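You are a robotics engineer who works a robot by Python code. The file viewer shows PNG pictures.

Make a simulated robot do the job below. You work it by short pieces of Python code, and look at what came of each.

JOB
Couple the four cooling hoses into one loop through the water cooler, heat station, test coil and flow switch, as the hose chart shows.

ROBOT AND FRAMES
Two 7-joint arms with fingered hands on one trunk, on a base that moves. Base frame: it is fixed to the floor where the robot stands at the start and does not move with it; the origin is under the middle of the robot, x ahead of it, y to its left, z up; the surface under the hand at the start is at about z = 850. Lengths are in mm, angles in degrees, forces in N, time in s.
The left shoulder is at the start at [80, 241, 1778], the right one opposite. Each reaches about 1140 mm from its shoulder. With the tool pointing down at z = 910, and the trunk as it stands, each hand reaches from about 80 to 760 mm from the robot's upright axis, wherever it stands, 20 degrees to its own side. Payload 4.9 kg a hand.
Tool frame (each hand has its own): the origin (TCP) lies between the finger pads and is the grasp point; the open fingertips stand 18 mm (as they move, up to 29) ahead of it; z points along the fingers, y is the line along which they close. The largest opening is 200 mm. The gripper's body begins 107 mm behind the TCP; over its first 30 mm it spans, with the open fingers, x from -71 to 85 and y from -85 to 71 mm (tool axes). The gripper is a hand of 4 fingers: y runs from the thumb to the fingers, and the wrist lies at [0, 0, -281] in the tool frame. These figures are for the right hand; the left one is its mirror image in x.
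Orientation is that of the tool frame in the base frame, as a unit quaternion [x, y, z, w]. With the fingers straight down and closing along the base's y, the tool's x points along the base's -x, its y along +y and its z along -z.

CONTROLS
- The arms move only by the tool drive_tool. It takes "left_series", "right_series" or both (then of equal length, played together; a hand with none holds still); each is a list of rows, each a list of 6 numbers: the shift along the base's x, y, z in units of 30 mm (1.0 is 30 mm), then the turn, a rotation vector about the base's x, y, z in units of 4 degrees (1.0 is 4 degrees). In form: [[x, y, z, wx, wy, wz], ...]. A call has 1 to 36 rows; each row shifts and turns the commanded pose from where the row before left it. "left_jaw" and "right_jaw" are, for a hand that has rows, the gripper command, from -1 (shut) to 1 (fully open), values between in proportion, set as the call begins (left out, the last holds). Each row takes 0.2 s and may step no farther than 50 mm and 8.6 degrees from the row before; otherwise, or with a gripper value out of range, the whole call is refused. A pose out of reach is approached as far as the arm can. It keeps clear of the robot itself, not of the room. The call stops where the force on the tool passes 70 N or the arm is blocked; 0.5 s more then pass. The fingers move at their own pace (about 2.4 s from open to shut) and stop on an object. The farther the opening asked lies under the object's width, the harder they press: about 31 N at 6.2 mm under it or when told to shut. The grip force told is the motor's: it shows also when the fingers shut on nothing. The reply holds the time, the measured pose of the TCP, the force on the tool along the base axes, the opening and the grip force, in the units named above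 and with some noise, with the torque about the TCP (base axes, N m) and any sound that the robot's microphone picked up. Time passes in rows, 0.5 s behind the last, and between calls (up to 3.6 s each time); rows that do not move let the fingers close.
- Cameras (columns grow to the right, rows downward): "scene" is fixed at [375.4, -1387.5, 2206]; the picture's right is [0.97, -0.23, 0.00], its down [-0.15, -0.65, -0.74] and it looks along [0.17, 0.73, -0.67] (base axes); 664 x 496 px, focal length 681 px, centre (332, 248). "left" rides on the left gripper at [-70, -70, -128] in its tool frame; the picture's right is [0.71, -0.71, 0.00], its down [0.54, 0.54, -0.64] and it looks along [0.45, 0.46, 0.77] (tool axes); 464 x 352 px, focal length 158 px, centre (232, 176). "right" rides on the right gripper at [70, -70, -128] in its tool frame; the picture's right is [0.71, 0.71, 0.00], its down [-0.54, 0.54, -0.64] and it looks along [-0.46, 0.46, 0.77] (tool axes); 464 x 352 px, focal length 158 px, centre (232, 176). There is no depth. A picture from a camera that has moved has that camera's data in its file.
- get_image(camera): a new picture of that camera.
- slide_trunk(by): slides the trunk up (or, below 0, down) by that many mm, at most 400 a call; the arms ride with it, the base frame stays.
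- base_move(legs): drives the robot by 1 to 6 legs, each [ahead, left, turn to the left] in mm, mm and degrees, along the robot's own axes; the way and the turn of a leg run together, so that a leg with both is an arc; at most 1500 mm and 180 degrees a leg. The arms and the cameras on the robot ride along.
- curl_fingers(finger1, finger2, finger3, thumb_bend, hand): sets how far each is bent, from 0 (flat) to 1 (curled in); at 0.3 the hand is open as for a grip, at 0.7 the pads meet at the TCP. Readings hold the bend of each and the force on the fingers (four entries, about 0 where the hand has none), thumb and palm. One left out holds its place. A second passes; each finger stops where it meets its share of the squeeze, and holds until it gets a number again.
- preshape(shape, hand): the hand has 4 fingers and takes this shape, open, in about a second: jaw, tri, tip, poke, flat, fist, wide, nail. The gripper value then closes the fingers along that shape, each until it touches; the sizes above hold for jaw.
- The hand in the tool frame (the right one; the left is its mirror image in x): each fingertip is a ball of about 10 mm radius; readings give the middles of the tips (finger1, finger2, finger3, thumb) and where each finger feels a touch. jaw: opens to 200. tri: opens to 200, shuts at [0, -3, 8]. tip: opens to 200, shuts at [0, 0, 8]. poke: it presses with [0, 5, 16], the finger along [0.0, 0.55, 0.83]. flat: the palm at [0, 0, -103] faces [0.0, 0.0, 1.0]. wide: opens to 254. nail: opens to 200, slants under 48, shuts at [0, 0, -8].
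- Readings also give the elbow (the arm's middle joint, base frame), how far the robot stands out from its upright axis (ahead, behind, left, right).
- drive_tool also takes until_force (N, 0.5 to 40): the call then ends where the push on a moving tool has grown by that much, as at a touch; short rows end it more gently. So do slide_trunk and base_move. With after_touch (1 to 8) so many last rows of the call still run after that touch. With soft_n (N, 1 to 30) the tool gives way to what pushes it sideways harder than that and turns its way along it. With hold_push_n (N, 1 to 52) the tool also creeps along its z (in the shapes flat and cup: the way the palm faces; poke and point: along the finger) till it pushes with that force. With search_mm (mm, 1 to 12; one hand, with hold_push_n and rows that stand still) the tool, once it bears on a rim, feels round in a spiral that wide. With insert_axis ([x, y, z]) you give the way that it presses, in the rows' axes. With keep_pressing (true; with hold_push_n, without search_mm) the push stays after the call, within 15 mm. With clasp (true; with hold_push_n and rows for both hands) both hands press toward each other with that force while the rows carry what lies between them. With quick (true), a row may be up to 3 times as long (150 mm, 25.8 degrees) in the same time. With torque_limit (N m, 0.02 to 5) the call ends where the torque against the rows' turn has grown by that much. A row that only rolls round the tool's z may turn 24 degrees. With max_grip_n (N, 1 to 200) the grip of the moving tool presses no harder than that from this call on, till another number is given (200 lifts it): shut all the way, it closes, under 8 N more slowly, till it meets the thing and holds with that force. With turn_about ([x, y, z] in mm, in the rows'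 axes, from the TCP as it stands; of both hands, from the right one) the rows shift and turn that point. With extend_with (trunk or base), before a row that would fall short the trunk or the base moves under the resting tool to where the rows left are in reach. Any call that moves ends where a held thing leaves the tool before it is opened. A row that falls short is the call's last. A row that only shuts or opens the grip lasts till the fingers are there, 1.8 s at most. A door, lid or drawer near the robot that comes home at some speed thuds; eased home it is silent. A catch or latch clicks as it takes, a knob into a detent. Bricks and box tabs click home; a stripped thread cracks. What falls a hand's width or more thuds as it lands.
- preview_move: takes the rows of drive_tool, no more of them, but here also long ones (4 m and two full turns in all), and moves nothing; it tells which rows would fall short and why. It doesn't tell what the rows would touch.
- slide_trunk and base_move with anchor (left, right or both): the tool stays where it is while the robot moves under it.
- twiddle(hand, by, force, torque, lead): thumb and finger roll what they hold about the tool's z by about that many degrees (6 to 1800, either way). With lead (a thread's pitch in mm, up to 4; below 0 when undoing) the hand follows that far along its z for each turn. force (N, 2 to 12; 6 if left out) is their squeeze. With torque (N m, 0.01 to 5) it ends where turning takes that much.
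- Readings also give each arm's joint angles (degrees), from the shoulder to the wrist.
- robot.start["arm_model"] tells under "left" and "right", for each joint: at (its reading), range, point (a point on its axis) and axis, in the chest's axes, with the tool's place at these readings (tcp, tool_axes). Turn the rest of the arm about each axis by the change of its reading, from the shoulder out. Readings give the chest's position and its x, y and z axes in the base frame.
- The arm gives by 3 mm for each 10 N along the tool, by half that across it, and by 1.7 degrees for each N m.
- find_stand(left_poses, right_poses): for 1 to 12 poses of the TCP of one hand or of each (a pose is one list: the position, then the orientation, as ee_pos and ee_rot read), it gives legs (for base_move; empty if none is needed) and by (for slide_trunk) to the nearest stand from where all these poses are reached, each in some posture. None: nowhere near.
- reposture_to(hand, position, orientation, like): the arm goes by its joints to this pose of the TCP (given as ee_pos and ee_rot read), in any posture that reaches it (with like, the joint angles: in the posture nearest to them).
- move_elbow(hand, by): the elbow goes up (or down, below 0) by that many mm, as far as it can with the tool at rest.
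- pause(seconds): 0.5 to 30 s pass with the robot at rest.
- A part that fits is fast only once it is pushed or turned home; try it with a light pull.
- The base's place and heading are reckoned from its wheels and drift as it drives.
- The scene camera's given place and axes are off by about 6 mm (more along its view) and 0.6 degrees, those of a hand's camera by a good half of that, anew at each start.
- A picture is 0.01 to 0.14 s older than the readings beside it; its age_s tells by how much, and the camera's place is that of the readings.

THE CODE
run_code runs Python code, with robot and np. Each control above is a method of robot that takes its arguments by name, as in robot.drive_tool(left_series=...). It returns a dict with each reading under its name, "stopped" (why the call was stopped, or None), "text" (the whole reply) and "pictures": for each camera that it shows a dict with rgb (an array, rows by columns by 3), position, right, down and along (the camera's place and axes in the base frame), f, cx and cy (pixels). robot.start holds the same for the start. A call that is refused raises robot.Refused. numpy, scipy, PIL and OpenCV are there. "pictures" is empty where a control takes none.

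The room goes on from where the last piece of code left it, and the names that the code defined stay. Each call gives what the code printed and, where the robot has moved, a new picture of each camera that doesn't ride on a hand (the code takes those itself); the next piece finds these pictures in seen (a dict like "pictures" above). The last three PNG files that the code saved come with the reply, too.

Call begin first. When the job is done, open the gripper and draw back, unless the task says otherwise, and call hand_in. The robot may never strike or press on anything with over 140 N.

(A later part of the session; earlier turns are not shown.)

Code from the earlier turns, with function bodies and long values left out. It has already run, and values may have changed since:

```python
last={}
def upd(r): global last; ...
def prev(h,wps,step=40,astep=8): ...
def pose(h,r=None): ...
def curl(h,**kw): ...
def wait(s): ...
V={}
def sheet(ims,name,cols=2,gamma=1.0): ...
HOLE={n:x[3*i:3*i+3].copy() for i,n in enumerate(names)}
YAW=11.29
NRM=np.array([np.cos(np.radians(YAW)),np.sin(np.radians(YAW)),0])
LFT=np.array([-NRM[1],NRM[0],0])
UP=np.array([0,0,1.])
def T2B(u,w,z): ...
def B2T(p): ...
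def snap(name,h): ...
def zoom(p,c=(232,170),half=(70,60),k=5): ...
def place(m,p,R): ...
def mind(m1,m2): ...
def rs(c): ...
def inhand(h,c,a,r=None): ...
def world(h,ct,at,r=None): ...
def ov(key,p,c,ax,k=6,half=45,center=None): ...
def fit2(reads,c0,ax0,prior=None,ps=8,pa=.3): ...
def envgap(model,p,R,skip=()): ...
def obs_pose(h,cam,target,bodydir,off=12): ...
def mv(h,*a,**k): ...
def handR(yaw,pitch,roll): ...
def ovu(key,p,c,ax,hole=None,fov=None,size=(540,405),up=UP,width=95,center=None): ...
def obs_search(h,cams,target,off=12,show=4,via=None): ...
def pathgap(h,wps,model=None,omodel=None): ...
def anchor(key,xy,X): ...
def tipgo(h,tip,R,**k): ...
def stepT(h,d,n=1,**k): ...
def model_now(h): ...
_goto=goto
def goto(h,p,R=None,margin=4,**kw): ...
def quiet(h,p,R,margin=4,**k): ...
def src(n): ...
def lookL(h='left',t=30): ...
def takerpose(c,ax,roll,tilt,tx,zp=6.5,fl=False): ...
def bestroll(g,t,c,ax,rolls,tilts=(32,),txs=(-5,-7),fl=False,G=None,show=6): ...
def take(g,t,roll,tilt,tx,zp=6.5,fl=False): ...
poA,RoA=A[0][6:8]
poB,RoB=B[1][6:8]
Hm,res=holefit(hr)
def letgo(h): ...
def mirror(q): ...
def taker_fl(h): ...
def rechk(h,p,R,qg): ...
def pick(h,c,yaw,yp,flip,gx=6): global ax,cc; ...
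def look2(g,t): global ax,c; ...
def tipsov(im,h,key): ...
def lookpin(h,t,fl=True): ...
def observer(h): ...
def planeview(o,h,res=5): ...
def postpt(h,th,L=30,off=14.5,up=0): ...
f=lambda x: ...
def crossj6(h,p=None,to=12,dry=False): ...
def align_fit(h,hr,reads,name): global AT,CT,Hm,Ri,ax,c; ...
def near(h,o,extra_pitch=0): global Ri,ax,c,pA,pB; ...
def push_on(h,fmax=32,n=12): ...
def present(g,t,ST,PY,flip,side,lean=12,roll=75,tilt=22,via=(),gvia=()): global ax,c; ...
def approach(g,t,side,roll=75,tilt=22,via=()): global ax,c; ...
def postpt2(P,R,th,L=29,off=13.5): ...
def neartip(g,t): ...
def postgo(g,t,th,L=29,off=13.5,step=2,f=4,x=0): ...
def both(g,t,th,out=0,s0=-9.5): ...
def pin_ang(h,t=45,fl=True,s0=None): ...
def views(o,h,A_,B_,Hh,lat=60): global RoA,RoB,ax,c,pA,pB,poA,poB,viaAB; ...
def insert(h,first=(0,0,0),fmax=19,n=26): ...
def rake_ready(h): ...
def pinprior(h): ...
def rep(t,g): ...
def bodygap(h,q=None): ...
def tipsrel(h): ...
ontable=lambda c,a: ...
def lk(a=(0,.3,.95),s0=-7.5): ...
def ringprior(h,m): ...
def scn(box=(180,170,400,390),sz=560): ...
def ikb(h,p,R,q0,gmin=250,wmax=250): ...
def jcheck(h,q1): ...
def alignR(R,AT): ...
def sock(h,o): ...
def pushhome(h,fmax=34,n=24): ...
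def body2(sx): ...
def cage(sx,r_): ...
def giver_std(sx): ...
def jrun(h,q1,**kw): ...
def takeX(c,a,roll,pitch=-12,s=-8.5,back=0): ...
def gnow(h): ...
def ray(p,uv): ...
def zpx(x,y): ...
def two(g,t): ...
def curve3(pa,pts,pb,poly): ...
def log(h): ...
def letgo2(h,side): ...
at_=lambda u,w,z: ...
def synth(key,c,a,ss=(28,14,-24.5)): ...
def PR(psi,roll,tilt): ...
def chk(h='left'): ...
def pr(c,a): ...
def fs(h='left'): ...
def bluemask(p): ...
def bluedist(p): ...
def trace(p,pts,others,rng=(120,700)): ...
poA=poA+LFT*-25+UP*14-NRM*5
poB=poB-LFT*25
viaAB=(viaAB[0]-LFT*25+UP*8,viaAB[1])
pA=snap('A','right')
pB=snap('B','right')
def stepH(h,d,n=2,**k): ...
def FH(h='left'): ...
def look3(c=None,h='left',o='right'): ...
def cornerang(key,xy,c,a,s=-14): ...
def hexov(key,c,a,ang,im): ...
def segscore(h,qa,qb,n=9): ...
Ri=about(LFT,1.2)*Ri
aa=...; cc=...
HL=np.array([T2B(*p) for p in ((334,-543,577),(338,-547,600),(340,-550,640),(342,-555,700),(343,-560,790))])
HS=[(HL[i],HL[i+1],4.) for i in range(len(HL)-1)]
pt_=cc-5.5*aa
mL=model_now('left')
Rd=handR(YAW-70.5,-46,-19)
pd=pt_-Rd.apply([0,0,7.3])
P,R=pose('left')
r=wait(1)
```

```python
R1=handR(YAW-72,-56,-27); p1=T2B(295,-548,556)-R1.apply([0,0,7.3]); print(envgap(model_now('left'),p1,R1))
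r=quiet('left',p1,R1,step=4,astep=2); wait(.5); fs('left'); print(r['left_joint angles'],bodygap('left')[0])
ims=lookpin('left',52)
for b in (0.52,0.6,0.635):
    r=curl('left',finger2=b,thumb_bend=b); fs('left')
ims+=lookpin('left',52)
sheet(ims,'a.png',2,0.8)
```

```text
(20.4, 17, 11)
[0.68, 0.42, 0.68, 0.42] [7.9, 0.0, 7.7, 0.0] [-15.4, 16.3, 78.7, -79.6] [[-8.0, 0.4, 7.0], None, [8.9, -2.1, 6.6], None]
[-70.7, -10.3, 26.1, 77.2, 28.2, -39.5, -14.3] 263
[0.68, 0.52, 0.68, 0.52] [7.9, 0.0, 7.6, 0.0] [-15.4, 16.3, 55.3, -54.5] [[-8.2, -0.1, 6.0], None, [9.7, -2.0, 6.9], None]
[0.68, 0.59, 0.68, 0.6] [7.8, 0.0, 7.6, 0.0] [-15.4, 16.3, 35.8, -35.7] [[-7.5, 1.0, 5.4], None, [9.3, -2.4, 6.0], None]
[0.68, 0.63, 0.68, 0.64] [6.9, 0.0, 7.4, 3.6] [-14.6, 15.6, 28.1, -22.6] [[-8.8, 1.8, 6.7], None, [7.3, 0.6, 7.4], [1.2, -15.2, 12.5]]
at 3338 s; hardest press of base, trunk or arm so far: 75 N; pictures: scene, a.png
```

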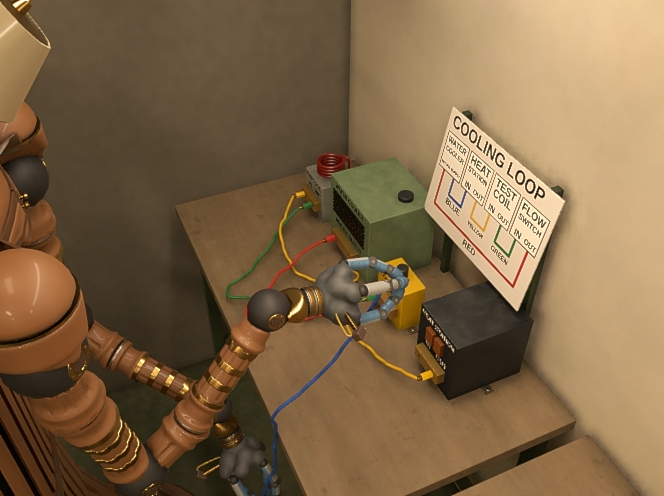

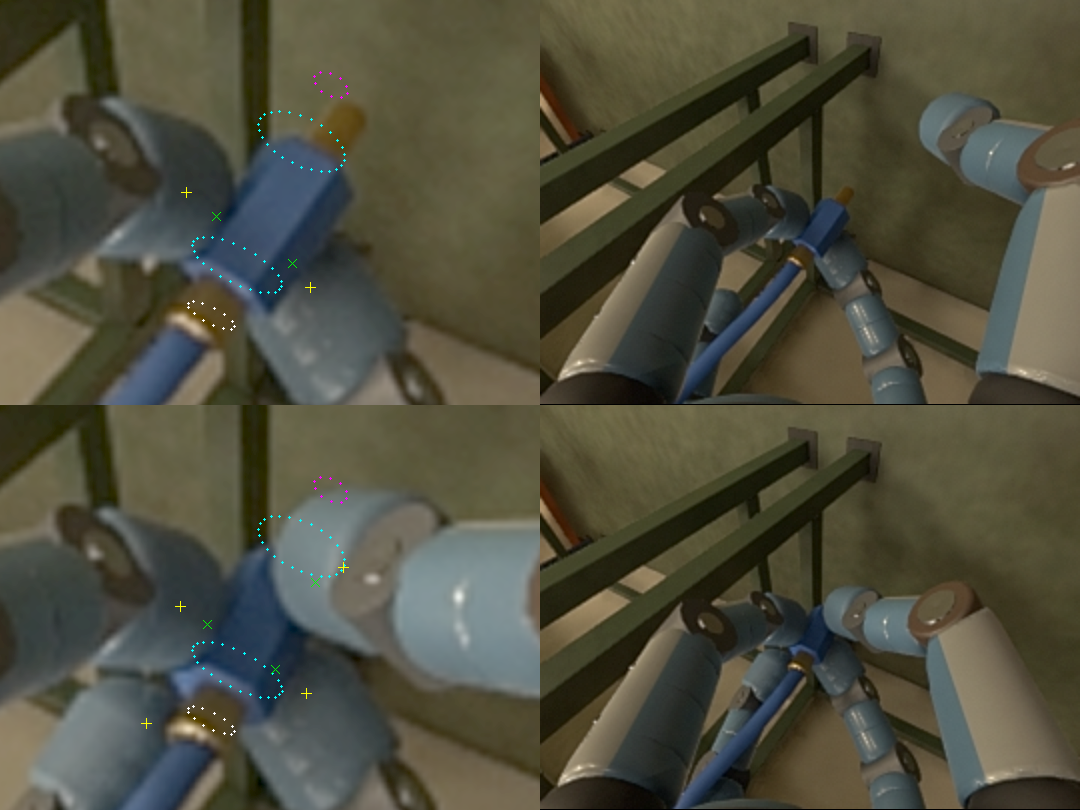

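```python
ims=[]
for b2_,bt_ in ((0.655,0.65),(0.672,0.665),(0.685,0.678)):
    r=curl('left',finger2=b2_,thumb_bend=bt_); wait(.5); fs('left')
    if b2_>0.66: ims+=lookpin('left',75)
print(last['left_fingertips'])
sheet(ims,'a.png',2,0.7)
```

```text
[0.69, 0.65, 0.69, 0.65] [5.7, 0.0, 7.9, 4.7] [-13.9, 14.3, 22.9, -18.4] [[-6.7, 1.8, 6.0], None, [9.4, 2.2, 6.8], [1.0, -13.0, 9.6]]
[0.69, 0.67, 0.69, 0.66] [6.5, 0.7, 7.7, 2.5] [-13.3, 14.7, 18.2, -21.3] [[-6.7, 1.0, 5.5], [0.2, 9.8, 3.8], [9.6, 0.2, 6.6], [3.2, -15.0, 11.6]]
[0.7, 0.66, 0.69, 0.68] [6.4, 7.3, 9.4, 10.4] [-14.1, 14.3, 16.0, -16.5] [[-5.9, 1.4, 5.5], [1.3, 10.0, 7.2], [10.9, 2.6, 7.0], [2.2, -10.1, 11.2]]
[[-14.1, 1.2, 5.8], [-1.3, 16.0, 9.7], [14.3, 2.5, 6.8], [-0.4, -16.5, 9.1]]
at 3345 s; hardest press of base, trunk or arm so far: 75 N; pictures: scene, a.png
```

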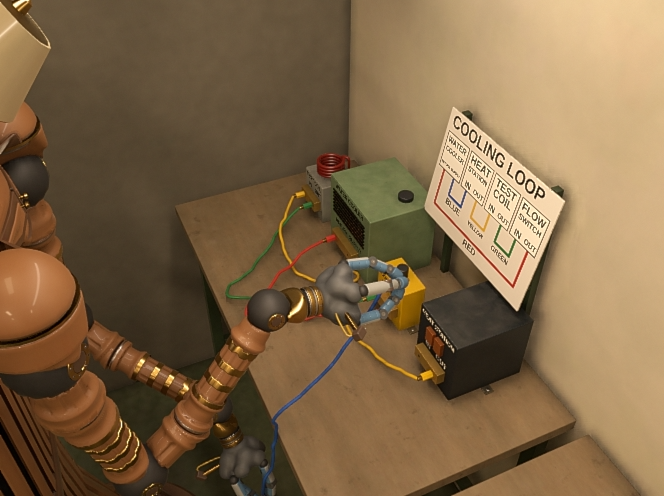

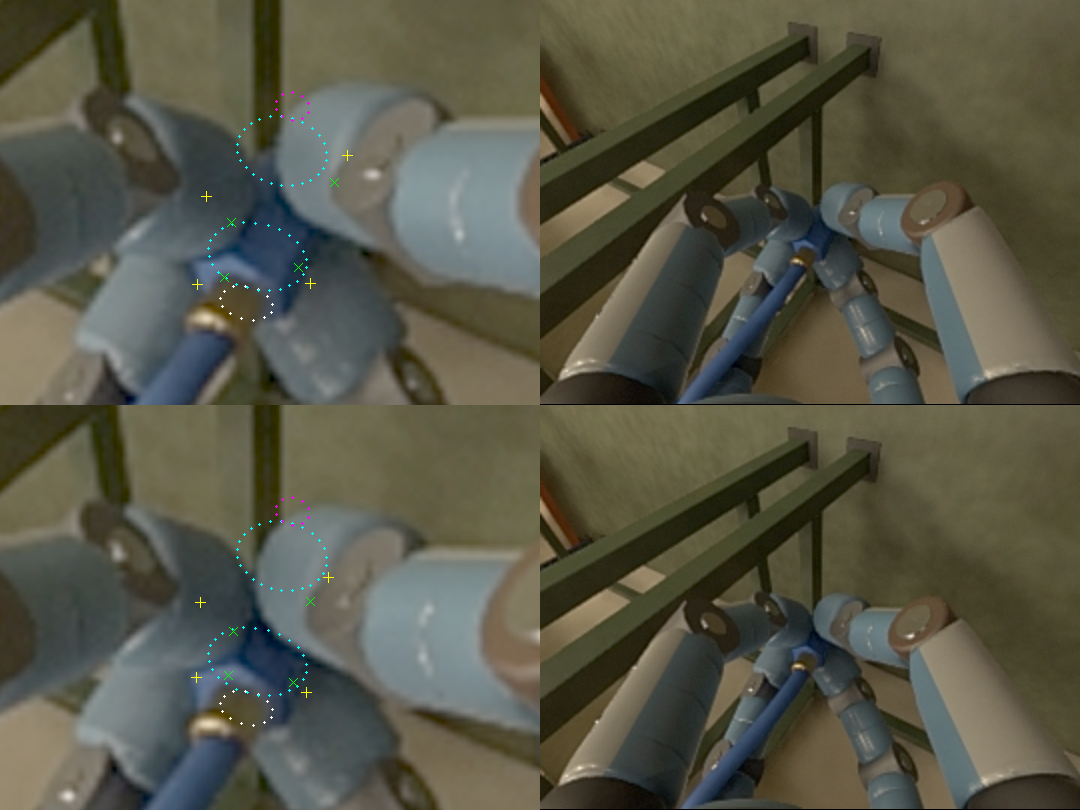

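```python
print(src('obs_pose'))
wl=[(T2B(270,-450,640),handR(YAW-55,-56,-15)),(T2B(255,-300,790),handR(YAW-25,-56,10))]
print(prev('left',wl)[:200]); q=np.array(last['left_joint angles'])
for p_,R_ in wl:
    o=ikb('left',p_,R_,q); q=o[1]; print(o,bodygap('left',q)[0],envgap(model_now('left'),p_,R_))
ims=[]
for p_,R_ in wl:
    r=mv('left',p_,R_,step=12); print(r['stopped'],r['left_joint angles'],bodygap('left')[0]); fs('left'); fs('right'); ims.append(snap('b','left'))
    if r['stopped']: break
sheet(ims,'a.png',2,0.7)
```

```text
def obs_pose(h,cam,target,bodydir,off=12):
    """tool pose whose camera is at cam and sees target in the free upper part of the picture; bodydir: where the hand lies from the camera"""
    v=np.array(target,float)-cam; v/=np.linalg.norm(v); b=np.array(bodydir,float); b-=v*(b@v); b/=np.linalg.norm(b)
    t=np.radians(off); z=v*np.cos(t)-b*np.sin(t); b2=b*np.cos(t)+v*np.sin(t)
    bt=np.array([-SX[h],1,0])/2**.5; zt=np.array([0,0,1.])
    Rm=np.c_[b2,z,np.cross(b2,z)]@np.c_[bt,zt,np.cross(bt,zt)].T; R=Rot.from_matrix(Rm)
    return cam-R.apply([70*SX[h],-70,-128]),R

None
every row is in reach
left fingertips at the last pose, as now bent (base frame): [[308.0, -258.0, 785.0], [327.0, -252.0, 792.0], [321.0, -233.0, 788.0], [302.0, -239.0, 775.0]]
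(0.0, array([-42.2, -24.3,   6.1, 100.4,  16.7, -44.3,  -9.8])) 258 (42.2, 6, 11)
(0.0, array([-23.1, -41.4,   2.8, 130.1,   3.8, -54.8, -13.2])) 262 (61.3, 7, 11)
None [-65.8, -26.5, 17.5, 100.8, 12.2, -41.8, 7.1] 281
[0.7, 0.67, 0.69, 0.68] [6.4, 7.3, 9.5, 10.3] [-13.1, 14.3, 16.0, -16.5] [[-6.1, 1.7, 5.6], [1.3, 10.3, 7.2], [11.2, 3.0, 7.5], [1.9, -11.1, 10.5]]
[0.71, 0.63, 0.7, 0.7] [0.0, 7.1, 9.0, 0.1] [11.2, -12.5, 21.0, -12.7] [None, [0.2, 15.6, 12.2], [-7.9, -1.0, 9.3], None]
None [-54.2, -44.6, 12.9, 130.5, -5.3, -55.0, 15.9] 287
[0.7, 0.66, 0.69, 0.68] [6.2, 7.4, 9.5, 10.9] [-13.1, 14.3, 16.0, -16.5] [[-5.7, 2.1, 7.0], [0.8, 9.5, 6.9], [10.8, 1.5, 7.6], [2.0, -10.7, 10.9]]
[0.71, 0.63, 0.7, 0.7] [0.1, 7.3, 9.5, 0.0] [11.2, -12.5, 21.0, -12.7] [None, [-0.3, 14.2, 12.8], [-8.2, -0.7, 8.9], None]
at 3355 s; hardest press of base, trunk or arm so far: 75 N; pictures: scene, a.png
```

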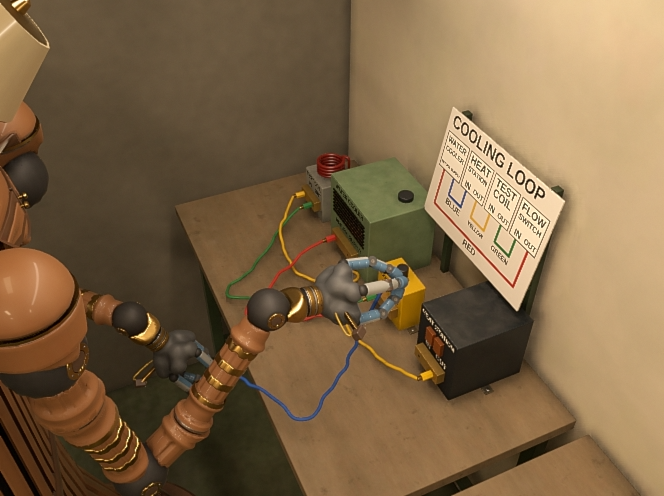

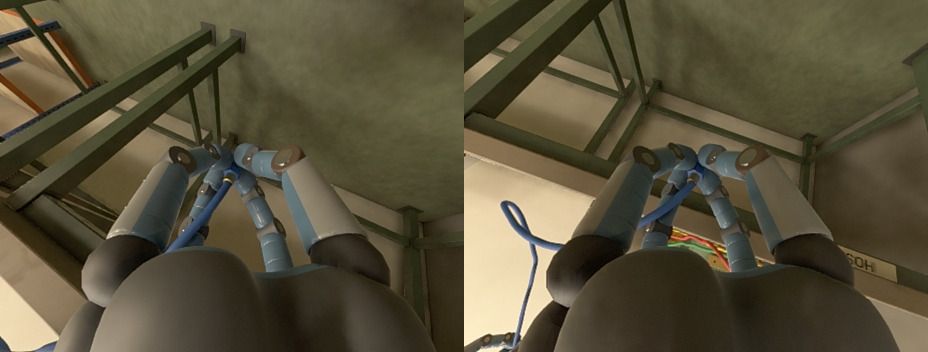

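```python
r=upd(robot.slide_trunk(by=170,anchor='right')); print(r['stopped'],B2T(r['chest position']),B2T(r['right_ee_pos']),B2T(r['left_ee_pos']),bodygap('left')[0],bodygap('right')[0]); fs('left'); fs('right')
wl=[(T2B(340,-220,1010),handR(YAW-10,-45,45)),(T2B(450,-160,1010),handR(YAW,-28,90)),(T2B(550,-140,1000),handR(YAW,-15,135))]
print(prev('left',wl)[:300]); q=np.array(last['left_joint angles'])
for p_,R_ in wl:
    o=ikb('left',p_,R_,q); q=o[1]; print(o,bodygap('left',q)[0],envgap(model_now('left'),p_,R_))
ims=[]
for p_,R_ in wl[:2]:
    r=mv('left',p_,R_,step=12); print(r['stopped'],r['left_joint angles'],bodygap('left')[0],B2T(r['left_elbow'])); fs('left'); fs('right'); ims.append(snap('b','left'))
    if r['stopped'] or bodygap('left')[0]<200: break
sheet(ims,'a.png',2,0.7)
```

```text
None [-109.95 -424.59 1604.5 ] [ 618.4  -576.01 1221.  ] [ 255.15 -301.28  960.8 ] 286 290
[0.7, 0.66, 0.69, 0.68] [6.4, 7.4, 9.5, 10.8] [-13.1, 14.3, 16.0, -16.5] [[-6.5, 2.3, 6.4], [0.9, 9.2, 7.2], [10.7, 2.3, 8.2], [1.1, -9.6, 10.5]]
[0.71, 0.63, 0.7, 0.7] [0.0, 7.3, 9.4, 0.0] [11.2, -12.5, 21.0, -12.7] [None, [0.5, 15.9, 12.6], [-8.7, -1.1, 9.2], None]
every row is in reach
left fingertips at the last pose, as now bent (base frame): [[568.0, -21.0, 988.0], [575.0, -39.0, 985.0], [578.0, -40.0, 1005.0], [576.0, -16.0, 1008.0]]
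(0.0, array([-14.6, -38.3,   7.8, 130.9,   4.7, -48. , -44.7])) 279 (135.3, 11, 11)
(0.0, array([-16.4, -30.1,  13.3, 117.2,  -5.2, -26.6, -76.5])) 293 (120.0, 3, 11)
(0.0, array([-37.8, -21.8,  30.8,  99.8, -42. , -10.4, -80.1])) 333 (110.9, 6, 11)
None [-61.2, -48.2, 23.3, 131.6, -14.6, -51.7, 2.6] 342 [-151.65   95.95 1277.8 ]
[0.7, 0.66, 0.69, 0.68] [6.4, 7.5, 9.6, 10.9] [-13.1, 14.3, 16.0, -16.5] [[-6.2, 1.8, 6.6], [0.5, 9.8, 7.4], [11.7, 2.6, 7.8], [2.6, -9.9, 10.1]]
[0.71, 0.63, 0.7, 0.7] [0.0, 7.3, 9.7, 0.0] [11.2, -12.5, 21.0, -12.7] [None, [-0.6, 14.2, 12.2], [-8.0, -0.5, 8.7], None]
None [-70.9, -46.1, 31.5, 117.9, -40.0, -43.8, -11.5] 400 [ -92.64  107.01 1269.9 ]
[0.7, 0.66, 0.69, 0.68] [6.2, 7.5, 9.4, 11.0] [-13.1, 14.3, 16.0, -16.5] [[-5.5, 1.5, 6.6], [1.6, 10.3, 7.6], [11.4, 1.8, 8.3], [2.1, -10.4, 9.5]]
[0.71, 0.63, 0.7, 0.7] [0.0, 7.0, 9.8, 0.0] [11.2, -12.5, 21.0, -12.7] [None, [0.1, 15.6, 11.7], [-8.5, -1.1, 8.4], None]
at 3366 s; hardest press of base, trunk or arm so far: 75 N; pictures: scene, a.png
```

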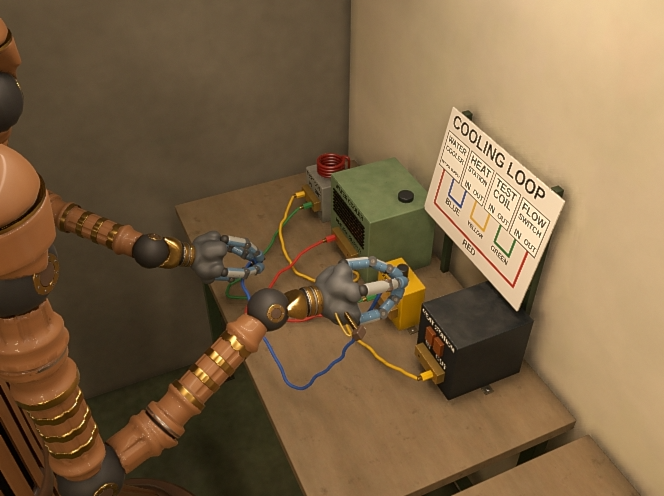

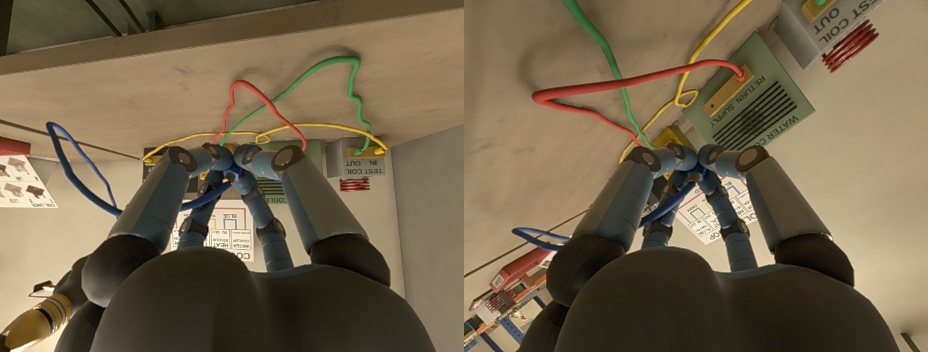

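```python
r=mv('left',*wl[2],step=12); print(r['stopped'],r['left_joint angles'],bodygap('left')[0]); fs('left')
r=goto('right',T2B(600,-560,1060),handR(YAW+15,-15,-135),step=12); print(r['stopped'],r['right_joint angles'],bodygap('right')[0]); fs('right')
r=upd(robot.base_move(legs=[[40,150,0]],anchor='both')); print(r['stopped'],B2T(r['chest position']),B2T(r['right_ee_pos']),B2T(r['left_ee_pos']),bodygap('left')[0],bodygap('right')[0],r['left_joint angles'],B2T(r['left_elbow'])); fs('left'); fs('right')
sheet([snap('b','left'),snap('A','right')],'a.png',2,0.7)
```

```text
None [-87.9, -44.2, 41.7, 100.9, -61.7, -42.8, -28.1] 465
[0.7, 0.66, 0.69, 0.68] [6.3, 7.3, 9.5, 10.5] [-12.8, 14.3, 15.7, -15.8] [[-6.0, 2.7, 5.9], [1.0, 10.7, 7.3], [10.5, 2.3, 8.0], [2.0, -10.4, 10.1]]
None [-64.9, -16.0, 44.9, 102.4, -4.8, -16.2, -118.2] 343
[0.71, 0.63, 0.7, 0.7] [0.0, 6.8, 9.7, 0.0] [11.2, -12.5, 21.0, -12.7] [None, [0.1, 14.3, 12.5], [-7.7, -1.2, 9.7], None]
None [ -65.54 -278.25 1604.7 ] [ 597.96 -566.02 1059.8 ] [ 549.74 -144.01 1000.2 ] 354 454 [-90.1, -33.0, 35.3, 103.1, -62.7, -54.3, -37.9] [  45.56  176.09 1211.8 ]
[0.7, 0.66, 0.69, 0.68] [6.1, 7.5, 9.3, 10.8] [-12.8, 14.3, 15.7, -15.8] [[-5.6, 1.9, 6.1], [1.3, 9.3, 6.6], [11.6, 2.6, 7.2], [2.1, -9.8, 9.8]]
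[0.71, 0.63, 0.7, 0.7] [0.1, 6.8, 9.9, 0.1] [11.2, -12.5, 21.0, -12.7] [None, [0.3, 15.1, 12.1], [-8.3, -0.9, 9.6], None]
at 3377 s; hardest press of base, trunk or arm so far: 75 N; pictures: scene, a.png
```

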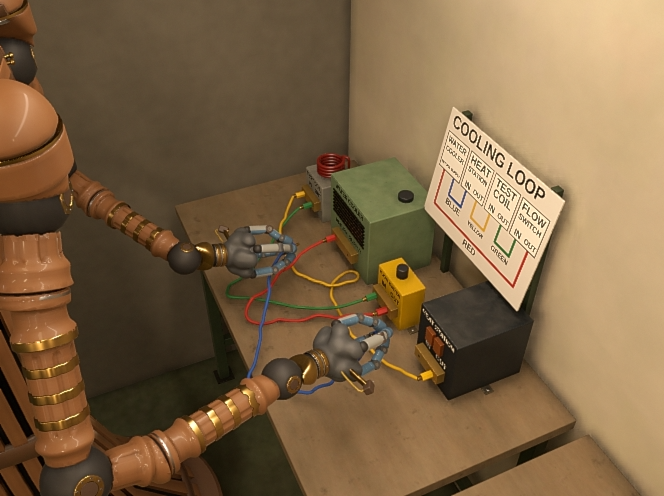

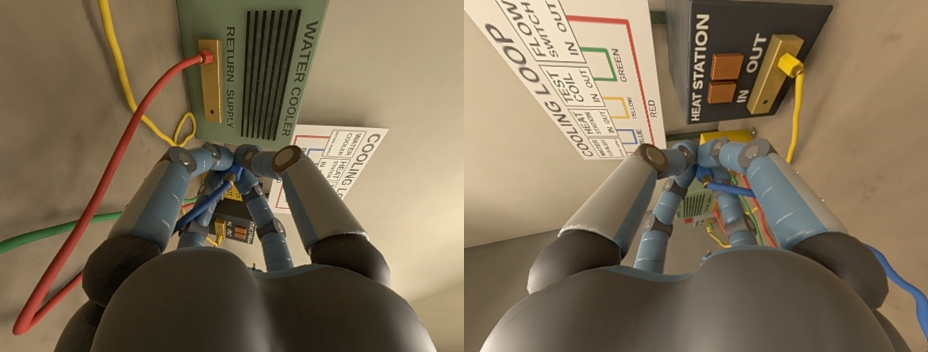

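```python
Hh=HOLE['coolSUP']+T2B(2.3,-10.6,0.9); R2=handR(YAW,-15,135); pp=Hh-NRM*75+UP*12
print(prev('left',[(pp,R2)])[:100],envgap(model_now('left'),pp,R2))
r=mv('left',pp,R2,step=8,until_force=4); print(r['stopped'],r['left_joint angles'],bodygap('left')[0]); fs('left')
CT=np.array([2,0,12.]); AT=np.array([.2,-.2,.96]); AT/=np.linalg.norm(AT); c,ax=world('left',CT,AT); tg=c+ax*30
A=obs_search('right',[tg-NRM*70-LFT*200+UP*140,tg-NRM*90-LFT*230+UP*150,tg-NRM*50-LFT*240+UP*170],tg,show=8)
B=obs_search('right',[tg-NRM*70-LFT*50+UP*265,tg-NRM*100-LFT*80+UP*290],tg,show=8)
```

```text
every row is in reach
left fingertips at the last pose, as now bent (base frame): [[674.0, 1.0, 912. (33.3, 6, 11)
None [-87.0, -12.8, 56.3, 78.2, -82.0, -28.6, -33.3] 330
[0.7, 0.67, 0.67, 0.68] [5.6, 7.4, 11.4, 9.1] [-11.6, 16.9, 15.8, -14.4] [[-4.6, 1.8, 5.9], [-0.6, 10.2, 6.7], [12.6, 3.7, 9.4], [1.8, -7.9, 10.0]]
950 (True, array([ 608.81, -373.11, 1069.81]), 150, 84.0, 28.9) [ 620.85 -214.7  1039.09]
944 (True, array([ 648.81, -383.11, 1089.81]), 150, 66.3, 52.8) [ 638.63 -225.88 1052.95]
930 (True, array([ 608.81, -373.11, 1069.81]), 180, 51.3, 47.3) [ 654.22 -218.72 1052.95]
929 (True, array([ 628.81, -343.11, 1059.81]), 180, 35.3, 24.8) [ 668.99 -188.04 1036.97]
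927 (True, array([ 608.81, -373.11, 1069.81]), 60, 49.3, 37.4) [ 596.43 -260.39  954.38]
926 (True, array([ 648.81, -383.11, 1089.81]), 180, 30.9, 67.7) [ 673.24 -225.25 1064.03]
904 (True, array([ 608.81, -373.11, 1069.81]), 210, 18.0, 62.9) [ 687.58 -233.02 1051.04]
874 (True, array([ 608.81, -373.11, 1069.81]), 0, 30.3, 70.9) [ 654.22 -295.44  935.31]
948 (True, array([ 598.81, -223.11, 1209.81]), 150, 88.9, 49.5) [ 611.48 -124.76 1081.94]
942 (True, array([ 628.81, -193.11, 1184.81]), 150, 65.0, 29.5) [ 631.46 -105.56 1048.75]
940 (True, array([ 598.81, -223.11, 1209.81]), 180, 64.7, 85.6) [ 644.8  -118.64 1095.12]
940 (True, array([ 598.81, -223.11, 1209.81]), 120, 113.3, 29.2) [ 587.09 -147.38 1067.29]
937 (True, array([ 628.81, -193.11, 1184.81]), 180, 38.2, 57.2) [ 665.44  -97.95 1059.16]
922 (True, array([ 598.81, -223.11, 1209.81]), 210, 25.7, 101.4) [ 678.11 -130.65 1103.29]
820 (True, array([ 598.81, -223.11, 1209.81]), 330, 43.3, 84.6) [ 678.11 -247.89 1070.95]
-78 (False, array([ 598.81, -223.11, 1209.81]), 90, 135.2, 15.1) [ 578.16 -180.44 1055.09]
at 3385 s; hardest press of base, trunk or arm so far: 75 N; pictures: scene
```

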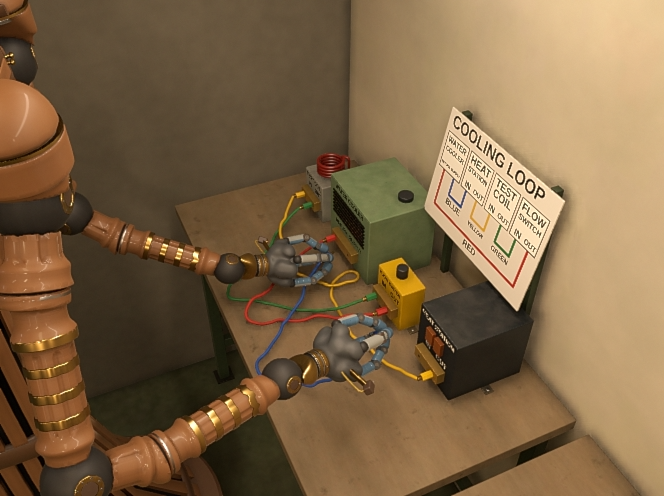

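```python
def opose(h,cam,target,sp,off=12):
    v=np.array(target)-cam; v/=np.linalg.norm(v); e1=np.cross(v,NRM); e1/=np.linalg.norm(e1); e2=np.cross(v,e1)
    return obs_pose(h,cam,target,e1*np.cos(np.radians(sp))+e2*np.sin(np.radians(sp)),off)
M=place(model_now('left'),*pose('left')); mR=model_now('right')
for cam in (T2B(609,-373,1070),T2B(620,-360,1040),T2B(620,-270,1190),T2B(640,-300,1170)):
    for sp in (45,60,75,90):
        po,Ro=opose('right',cam,tg,sp); gapdir=B2T(Ro.apply([.707,.707,0]))
        print(np.round(B2T(cam)),sp,np.round(B2T(po)),'z',np.round(B2T(Ro.apply([0,0,1])),2),'gap',np.round(gapdir,2),mind(M,place(mR,po,Ro))[0],envgap(mR,po,Ro)[0],round(np.degrees((Ro*pose('right')[1].inv()).magnitude())),prev('right',[(po,Ro)])[:22])
```

```text
[ 609. -373. 1070.] 45 [ 607. -271.  944.] z [ 0.44  0.82 -0.36] gap [ 0.67 -0.57 -0.47] 56.5 44.9 86 right hand would fall 
[ 609. -373. 1070.] 60 [ 597. -260.  954.] z [ 0.48  0.79 -0.39] gap [ 0.48 -0.6  -0.64] 44.6 55.4 73 every row is in reach

[ 609. -373. 1070.] 75 [ 590. -249.  967.] z [ 0.49  0.76 -0.43] gap [ 0.25 -0.6  -0.76] 23.6 72.4 62 right hand would fall 
[ 609. -373. 1070.] 90 [ 588. -239.  982.] z [ 0.5   0.72 -0.47] gap [ 0.   -0.55 -0.84] 11.3 93.1 52 right hand would fall 
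[ 620. -360. 1040.] 45 [ 617. -249.  922.] z [ 0.44  0.85 -0.3 ] gap [ 0.67 -0.53 -0.51] 38.3 18.4 83 right hand would fall 
[ 620. -360. 1040.] 60 [ 606. -239.  933.] z [ 0.47  0.82 -0.33] gap [ 0.48 -0.55 -0.68] 30.8 30.3 71 right hand would fall 
[ 620. -360. 1040.] 75 [ 600. -229.  947.] z [ 0.49  0.79 -0.38] gap [ 0.25 -0.54 -0.81] 15.7 48.7 60 right hand would fall 
[ 620. -360. 1040.] 90 [ 597. -220.  962.] z [ 0.49  0.76 -0.42] gap [ 0.   -0.48 -0.87] -2.4 72.4 50 right hand would fall 
[ 620. -270. 1190.] 45 [ 609. -250. 1030.] z [ 0.39  0.52 -0.76] gap [ 0.68 -0.72 -0.14] 47.1 107.2 107 right hand would fall 
[ 620. -270. 1190.] 60 [ 598. -235. 1033.] z [ 0.42  0.48 -0.77] gap [ 0.48 -0.84 -0.25] 31.2 119.7 95 right hand would fall 
[ 620. -270. 1190.] 75 [ 592. -219. 1039.] z [ 0.44  0.43 -0.79] gap [ 0.25 -0.9  -0.35] 25.5 127.4 83 right hand would fall 
[ 620. -270. 1190.] 90 [ 589. -202. 1046.] z [ 0.45  0.38 -0.81] gap [ 0.   -0.91 -0.43] 24.2 131.4 72 right hand would fall 
[ 640. -300. 1170.] 45 [ 620. -261. 1014.] z [ 0.34  0.62 -0.71] gap [ 0.69 -0.67 -0.26] 54.5 91.0 103 right hand would fall 
[ 640. -300. 1170.] 60 [ 609. -247. 1020.] z [ 0.37  0.58 -0.73] gap [ 0.49 -0.79 -0.38] 38.1 103.7 91 right hand would fall 
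[ 640. -300. 1170.] 75 [ 602. -232. 1028.] z [ 0.39  0.53 -0.75] gap [ 0.25 -0.85 -0.47] 29.0 115.2 80 right hand would fall 
[ 640. -300. 1170.] 90 [ 600. -217. 1037.] z [ 0.39  0.49 -0.78] gap [ 0.   -0.85 -0.53] 31.3 120.1 70 right hand would fall
at 3385 s; hardest press of base, trunk or arm so far: 75 N; pictures: scene
```

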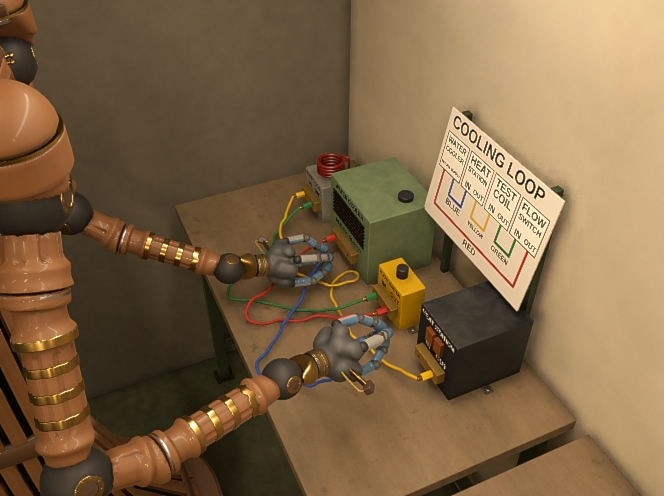

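```python
res=[]
for el in (18,26,34,58,66,74):
  for dist in (250,290):
    for back in (50,90):
      rr=np.sqrt(dist**2-back**2); cam=tg-NRM*back-LFT*rr*np.cos(np.radians(el))+UP*rr*np.sin(np.radians(el))
      for sp in (105,120,135,150,165):
        for off in (12,):
          po,Ro=opose('right',cam,tg,sp,off); g=mind(M,place(mR,po,Ro))[0]; e=envgap(mR,po,Ro)[0]
          if g<22 or e<18: continue
          res.append((el,dist,back,sp,np.round(B2T(po)),float(g),e,po,Ro))
out=[]
for x in res:
    if x[4][1]<-165:
        ok=prev('right',[(x[7],x[8])]).startswith('every')
        if ok: out.append(x); print(len(out)-1,x[:7])
```

```text
0 (18, 250, 50, 165, array([ 660., -216., 1015.]), 30.1, 44.2)
1 (18, 290, 50, 165, array([ 656., -254., 1027.]), 61.4, 48.1)
2 (18, 290, 90, 105, array([ 590., -248.,  973.]), 27.6, 85.5)
3 (18, 290, 90, 150, array([ 621., -244., 1017.]), 36.3, 88.8)
4 (18, 290, 90, 165, array([ 637., -247., 1025.]), 49.8, 75.3)
5 (26, 250, 50, 165, array([ 660., -202., 1024.]), 29.1, 47.7)
6 (26, 290, 50, 150, array([ 639., -239., 1034.]), 48.7, 70.3)
7 (26, 290, 50, 165, array([ 656., -238., 1042.]), 61.3, 56.7)
8 (26, 290, 90, 150, array([ 621., -230., 1030.]), 34.0, 93.7)
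9 (26, 290, 90, 165, array([ 637., -232., 1038.]), 49.8, 80.6)
10 (34, 250, 50, 165, array([ 660., -187., 1031.]), 29.8, 50.3)
11 (34, 290, 50, 135, array([ 625., -226., 1036.]), 36.5, 87.0)
12 (34, 290, 50, 150, array([ 639., -222., 1046.]), 49.6, 74.1)
13 (34, 290, 50, 165, array([ 656., -220., 1054.]), 61.5, 62.0)
14 (34, 290, 90, 150, array([ 621., -214., 1041.]), 34.3, 93.7)
15 (34, 290, 90, 165, array([ 637., -214., 1050.]), 50.1, 81.7)
16 (58, 290, 50, 120, array([ 614., -183., 1050.]), 25.4, 90.1)
17 (58, 290, 50, 135, array([ 625., -172., 1059.]), 43.5, 76.5)
at 3385 s; hardest press of base, trunk or arm so far: 75 N; pictures: scene
```

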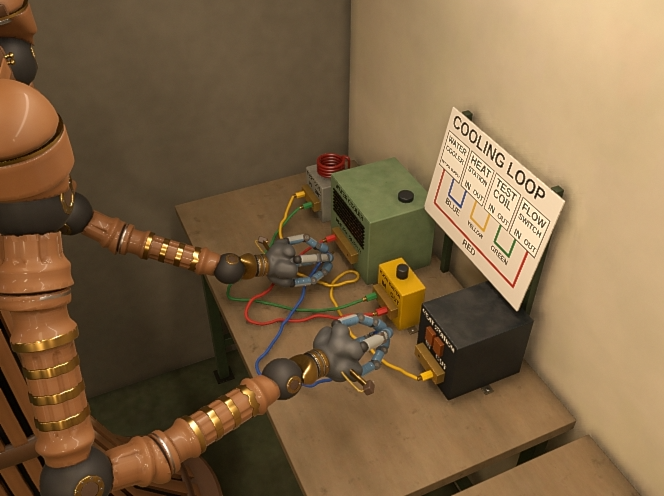

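```python
A_=(0,)*6+out[0][7:9]; B_=(0,)*6+out[17][7:9]
print(views('right','left',A_,B_,Hh,lat=40)); print(last['right_joint angles'],bodygap('right')[0]); fs('left'); fs('right')
```

```text
((35.5, 9, 1), 21.4) every row is in reach
right fingertips at the last pose, as now bent (base frame): [[650.0, -52.0, 1051.0], [630.0, -42.0, 1041.0], [650.0, -30.0, 106
  bend [0.7, 0.68, 0.68, 0.66] tips [[-12.1, -1.7, 4.9], [-10.0, 13.4, 7.9], [14.9, 1.1, 8.1], [-0.1, -17.9, 7.4]] F [7.9, 5.2, 7.1, 0.0, 1.7, 0.0] ft [0.2, 0.6, 0.2] z 919.8
True
[-57.8, 23.0, 42.2, 92.6, 2.3, -85.9, -160.8] 224
[0.7, 0.68, 0.68, 0.66] [7.9, 5.2, 7.1, 1.7] [-12.1, 14.9, 13.4, -17.9] [[-7.7, 1.7, 6.8], [-6.7, 8.1, 6.2], [9.3, -0.3, 8.7], [3.6, -9.8, 10.2]]
[0.71, 0.63, 0.7, 0.7] [0.1, 7.3, 9.2, 0.1] [9.6, -12.5, 20.9, -12.7] [None, [0.0, 15.6, 12.2], [-7.9, -1.5, 8.8], None]
at 3397 s; hardest press of base, trunk or arm so far: 75 N; pictures: scene, a.png
```

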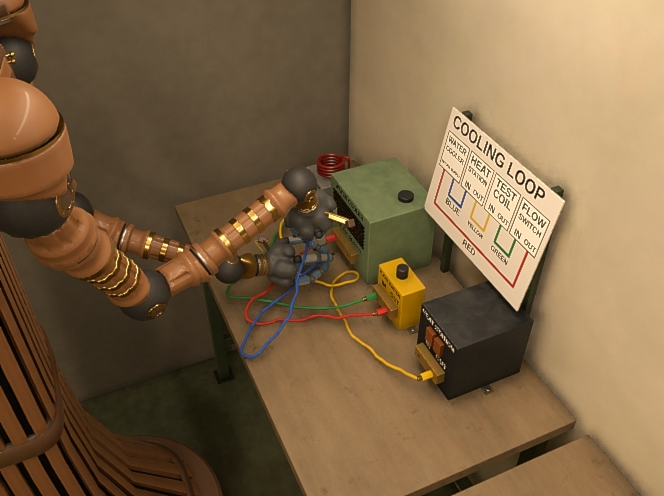

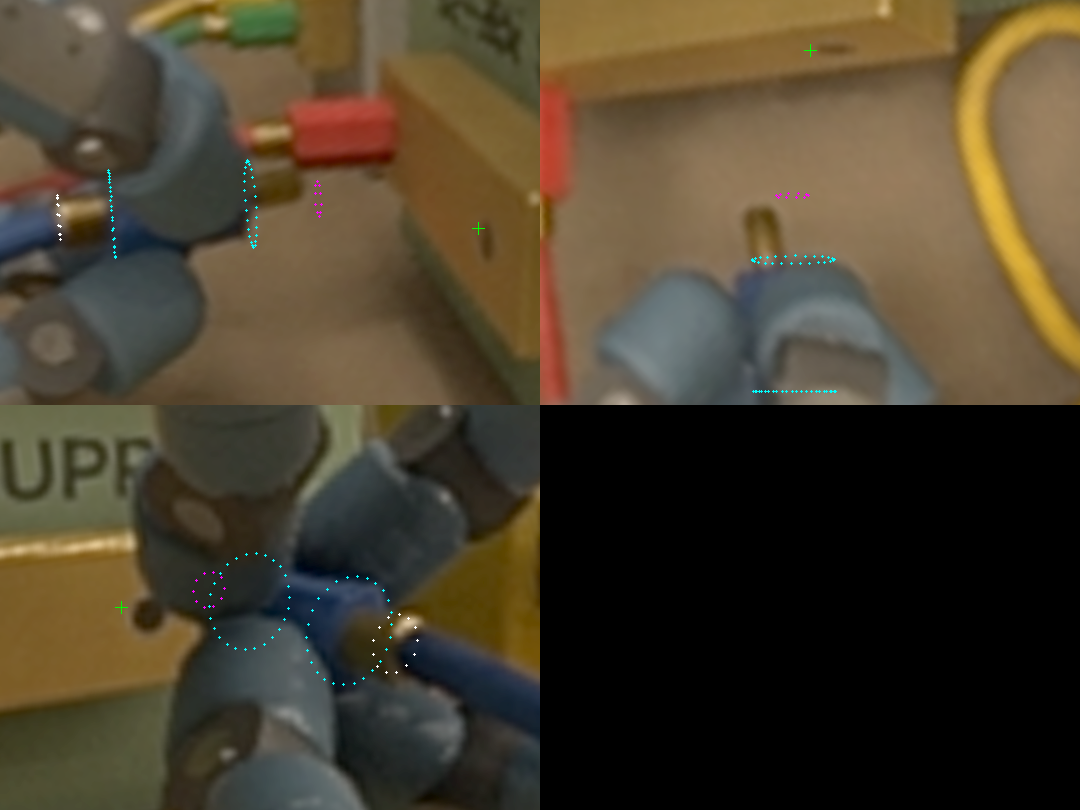

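```python
align_fit('left',{'A':(487,241),'B':(295,48),'L':(147,209)},{'A':[(28,300,184),(-14,105,217),(-24.5,60,224)],'B':[(28,219,209),(14,228,268)],'L':[(-14,362,235),(-24.5,408,242)]},'coolSUP')
tipsrel('left')
```

```text
hole [  2.19 -16.39  -0.52] [array([-0.1,  0.4]), array([0., 0.]), array([-0.2, -0.4])]
fit [682.88  -5.17 917.53] [0.91 0.42 0.03] res [ 0.2  0.3 -0.4  0.7 -0.3 -0.5 -0.5  0.3  0.6 -0.2  0.3  1.  -0.6 -1.3 -0.2  0.3 -0.1 -0.8  0. ]
tip-hole [-36.59  14.39   9.58] axis [0.97 0.23 0.03]
[-0.56 -1.37 10.98] [ 0.04 -0.36  0.93]
z axis [ 0.93 -0.22 -0.29] (-2.7, 11, 4) (17.3, 11, 4)
(np.float64(37.6), 8, 15)
  s -6.0 r 11.6;  s -8.6 r 15.6;  s -3.0 r 15.6;  s 2.7 r 16.7;
at 3397 s; hardest press of base, trunk or arm so far: 75 N; pictures: a.png
```

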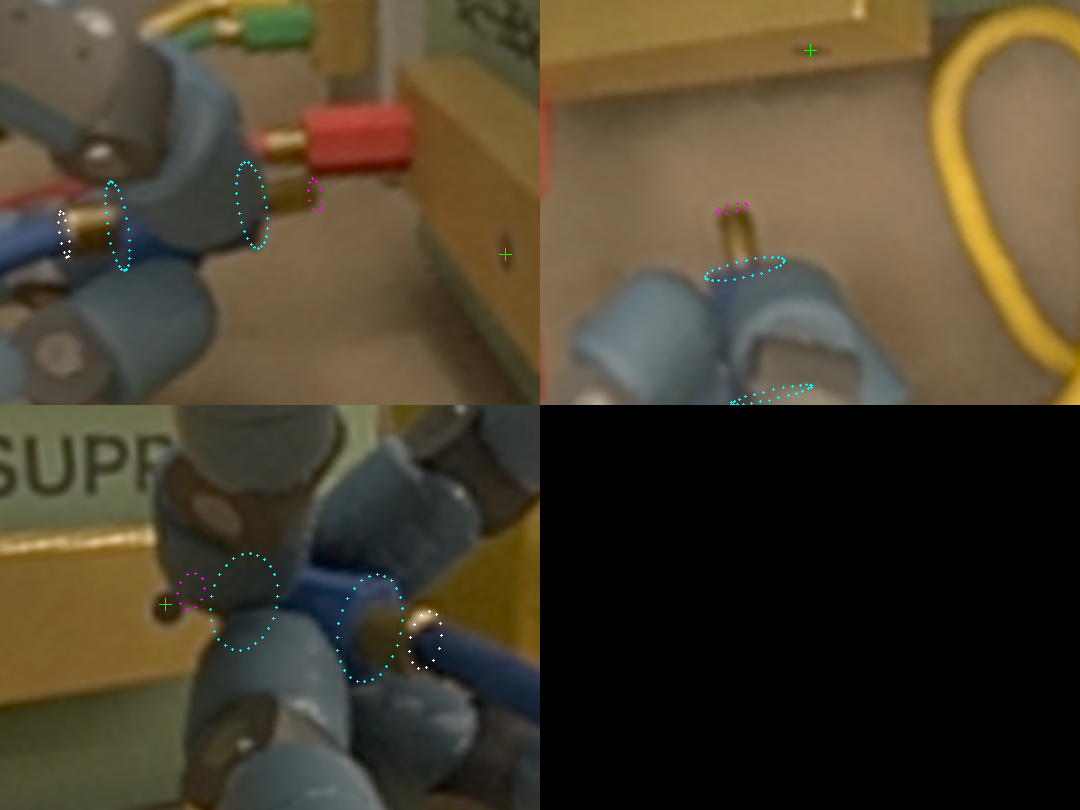

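```python
M=place(model_now('left'),Hm-Ri.apply(CT+28*AT),Ri); poA=poA-LFT*22+UP*5; viaAB=(viaAB[0]-LFT*15,viaAB[1]); poB=poB-LFT*12+UP*5
print(pathgap('right',[(poB,RoB),viaAB,(poA,RoA)],None,M),prev('left',[(Hm+NRM*14-Ri.apply(CT+28*AT),Ri)])[:150])
r=mv('right',poB,RoB,step=15)
r=tipgo('left',Hm-NRM*28+UP*3,Ri,step=5,astep=2.5,until_force=4); fs('left'); log('left'); print(last['left_joint angles'],bodygap('left')[0],B2T(last['left_elbow']))
near('left','right',0.0); fs('left'); fs('right')
sheet([ovu('A',pA,c,ax,Hm,width=90,center=Hm-NRM*25),ovu('B',pB,c,ax,Hm,up=NRM,width=100,center=Hm-NRM*25),ovu('L',snap('b','left'),c,ax,Hm,center=c+ax*8)],'a.png',2,0.8)
```

```text
((35.5, 9, 1), 31.5) every row is in reach
left fingertips at the last pose, as now bent (base frame): [[725.0, 4.0, 905.0], [725.0, -8.0, 895.0], [732.0, -17.0, 920.0], [
[0.7, 0.68, 0.68, 0.66] [8.0, 5.5, 6.9, 1.9] [-12.1, 14.9, 13.4, -17.9] [[-8.5, 1.0, 5.9], [-6.6, 7.5, 5.6], [9.4, -0.3, 7.2], [3.5, -10.2, 10.0]]
[-27.61  -0.84   4.9 ] F [ 0.24  0.67 -0.4 ] [8.0, 5.5, 6.9, 0.1, 1.9, 0.1] []
[-90.4, -16.9, 61.6, 78.5, -82.1, -12.8, -33.2] 365 [  58.46   71.64 1170.1 ]
  bend [0.7, 0.68, 0.68, 0.66] tips [[-12.1, -1.7, 4.9], [-10.0, 13.4, 7.9], [14.9, 1.1, 8.1], [-0.1, -17.9, 7.4]] F [8.0, 5.4, 7.0, 0.0, 1.8, 0.2] ft [-0.4, -0.4, -0.6] z 911.0
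[-3.18  1.22  0.33] [1.   0.   0.01]
[0.7, 0.68, 0.68, 0.66] [8.0, 5.4, 7.0, 1.9] [-12.1, 14.9, 13.4, -17.9] [[-8.4, 1.3, 5.5], [-7.5, 8.2, 5.7], [9.4, 0.0, 8.0], [2.7, -10.3, 10.2]]
[0.71, 0.63, 0.7, 0.7] [0.0, 7.3, 8.8, 0.0] [9.6, -11.1, 20.9, -12.7] [None, [0.0, 16.4, 12.0], [-7.9, -1.0, 8.1], None]
at 3409 s; hardest press of base, trunk or arm so far: 75 N; pictures: scene, a.png
```

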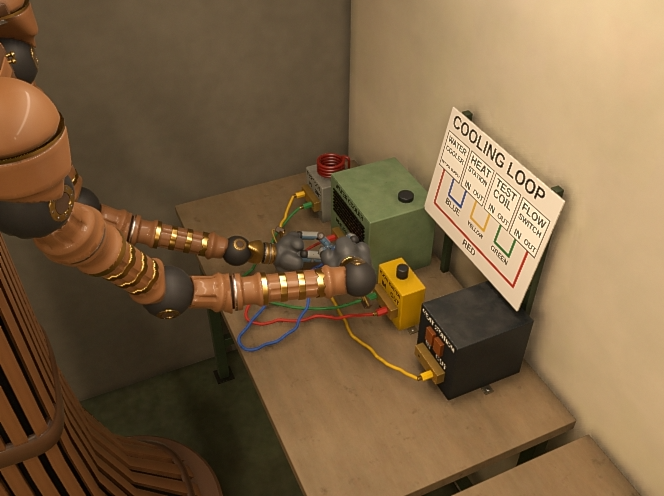

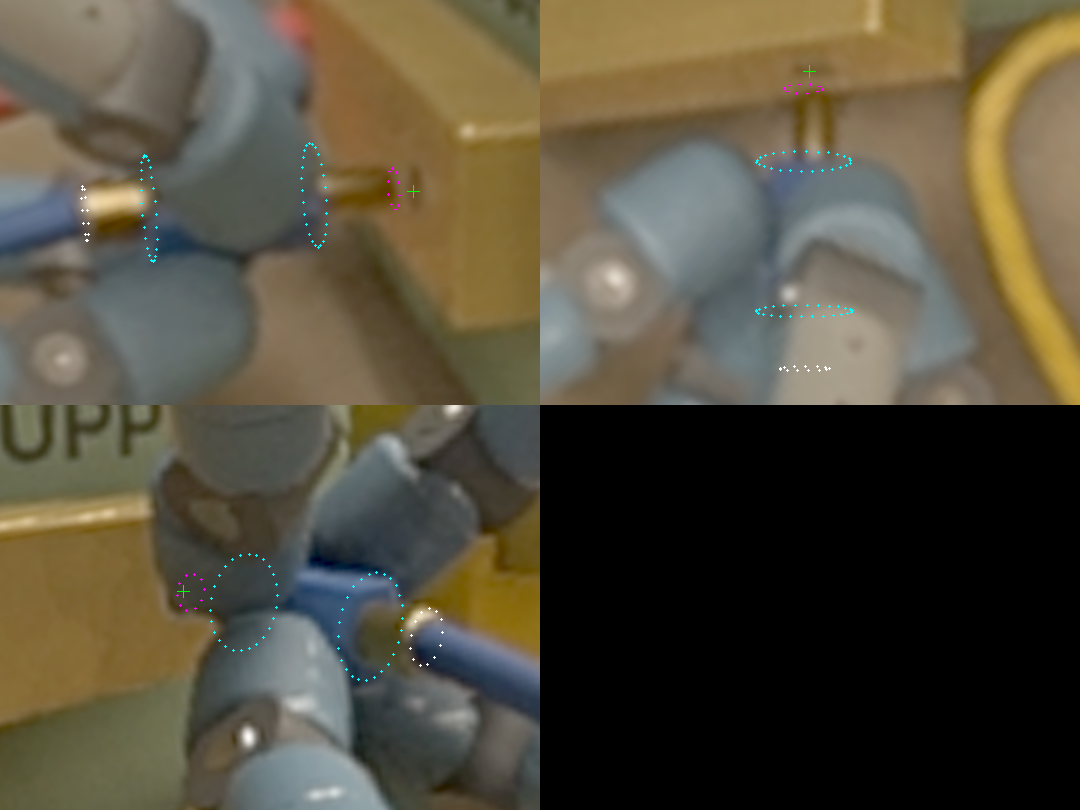

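```python
anchor('A',(414,190),Hm); anchor('B',(275,70),Hm)
c,ax=fit2({'A':[(28,396,185),(14,320,190),(-24.5,85,207)],'B':[(28,275,91),(14,275,160)],'L':[(-24.5,426,233)]},c,ax,ps=6,pa=.06)
d=B2T(c+28*ax-Hm); print('tip-hole',d,B2T(ax)); CT,AT=inhand('left',c,ax)
stepT('left',(0,-d[1],-d[2]),2); wait(.5); log('left')
for i in range(8):
    r=stepT('left',(1.5,0,0),2); log('left')
    if B2T(r['left_ft_force'])[0]<-5: break
fs('left'); sheet([ovu('A',snap('A','right'),*world('left',CT,AT),Hm,width=90,center=Hm-NRM*25),ovu('L',snap('b','left'),*world('left',CT,AT),Hm,center=c+ax*8)],'a.png',2,0.8)
```

```text
fit [716.11  -6.06 909.66] [0.99 0.14 0.02] res [ 0.1  0.   0.3 -0.8  0.6 -0.2  0.   0.7 -0.6  0.1  0.4  0.2 -0.  -0.1  0.1  0.9  0.3]
tip-hole [-3.47 -0.91  1.42] [ 1.   -0.05  0.02]
[-3.28  0.07 -0.18] F [ 0.39  0.94 -0.7 ] [8.0, 5.6, 7.0, 0.0, 1.8, 0.0] []
[-2.65 -0.34  0.87] F [ 0.35 -0.27 -1.3 ] [8.0, 5.6, 7.0, 0.0, 1.7, 0.0] []
[-1.73  0.19  1.07] F [-0.84 -0.65 -0.1 ] [8.0, 5.6, 7.0, 0.0, 1.8, 0.0] []
[-1.61  1.29  0.57] F [ 0.02 -0.41  0.2 ] [8.0, 5.6, 7.0, 0.1, 1.8, 0.0] []
[ 0.5  -1.43  0.75] F [-0.75 -0.67  0.2 ] [8.1, 5.5, 7.0, 0.1, 1.8, 0.0] []
[ 2.48 -0.71  0.95] F [-0.06 -0.29 -0.2 ] [7.8, 5.7, 6.9, 0.1, 1.9, 0.1] []
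[ 2.98 -0.28  2.47] F [-0.82 -0.04  0.5 ] [4.8, 3.3, 7.3, 0.0, 2.8, 0.0] []
[ 4.25 -0.05  1.19] F [-2.18 -0.69 -0.1 ] [6.9, 5.4, 5.6, 0.1, 3.3, 0.1] []
[ 7.01 -1.09  1.02] F [-2.51 -0.82 -0.2 ] [5.1, 0.0, 6.9, 0.1, 0.8, 0.0] []
[0.7, 0.67, 0.68, 0.66] [5.1, 0.0, 6.9, 0.8] [-11.5, 14.7, 16.9, -18.5] [[-6.9, 0.5, 5.2], None, [10.0, 2.5, 8.0], [3.0, -10.4, 11.1]]
at 3417 s; hardest press of base, trunk or arm so far: 75 N; pictures: scene, a.png
```

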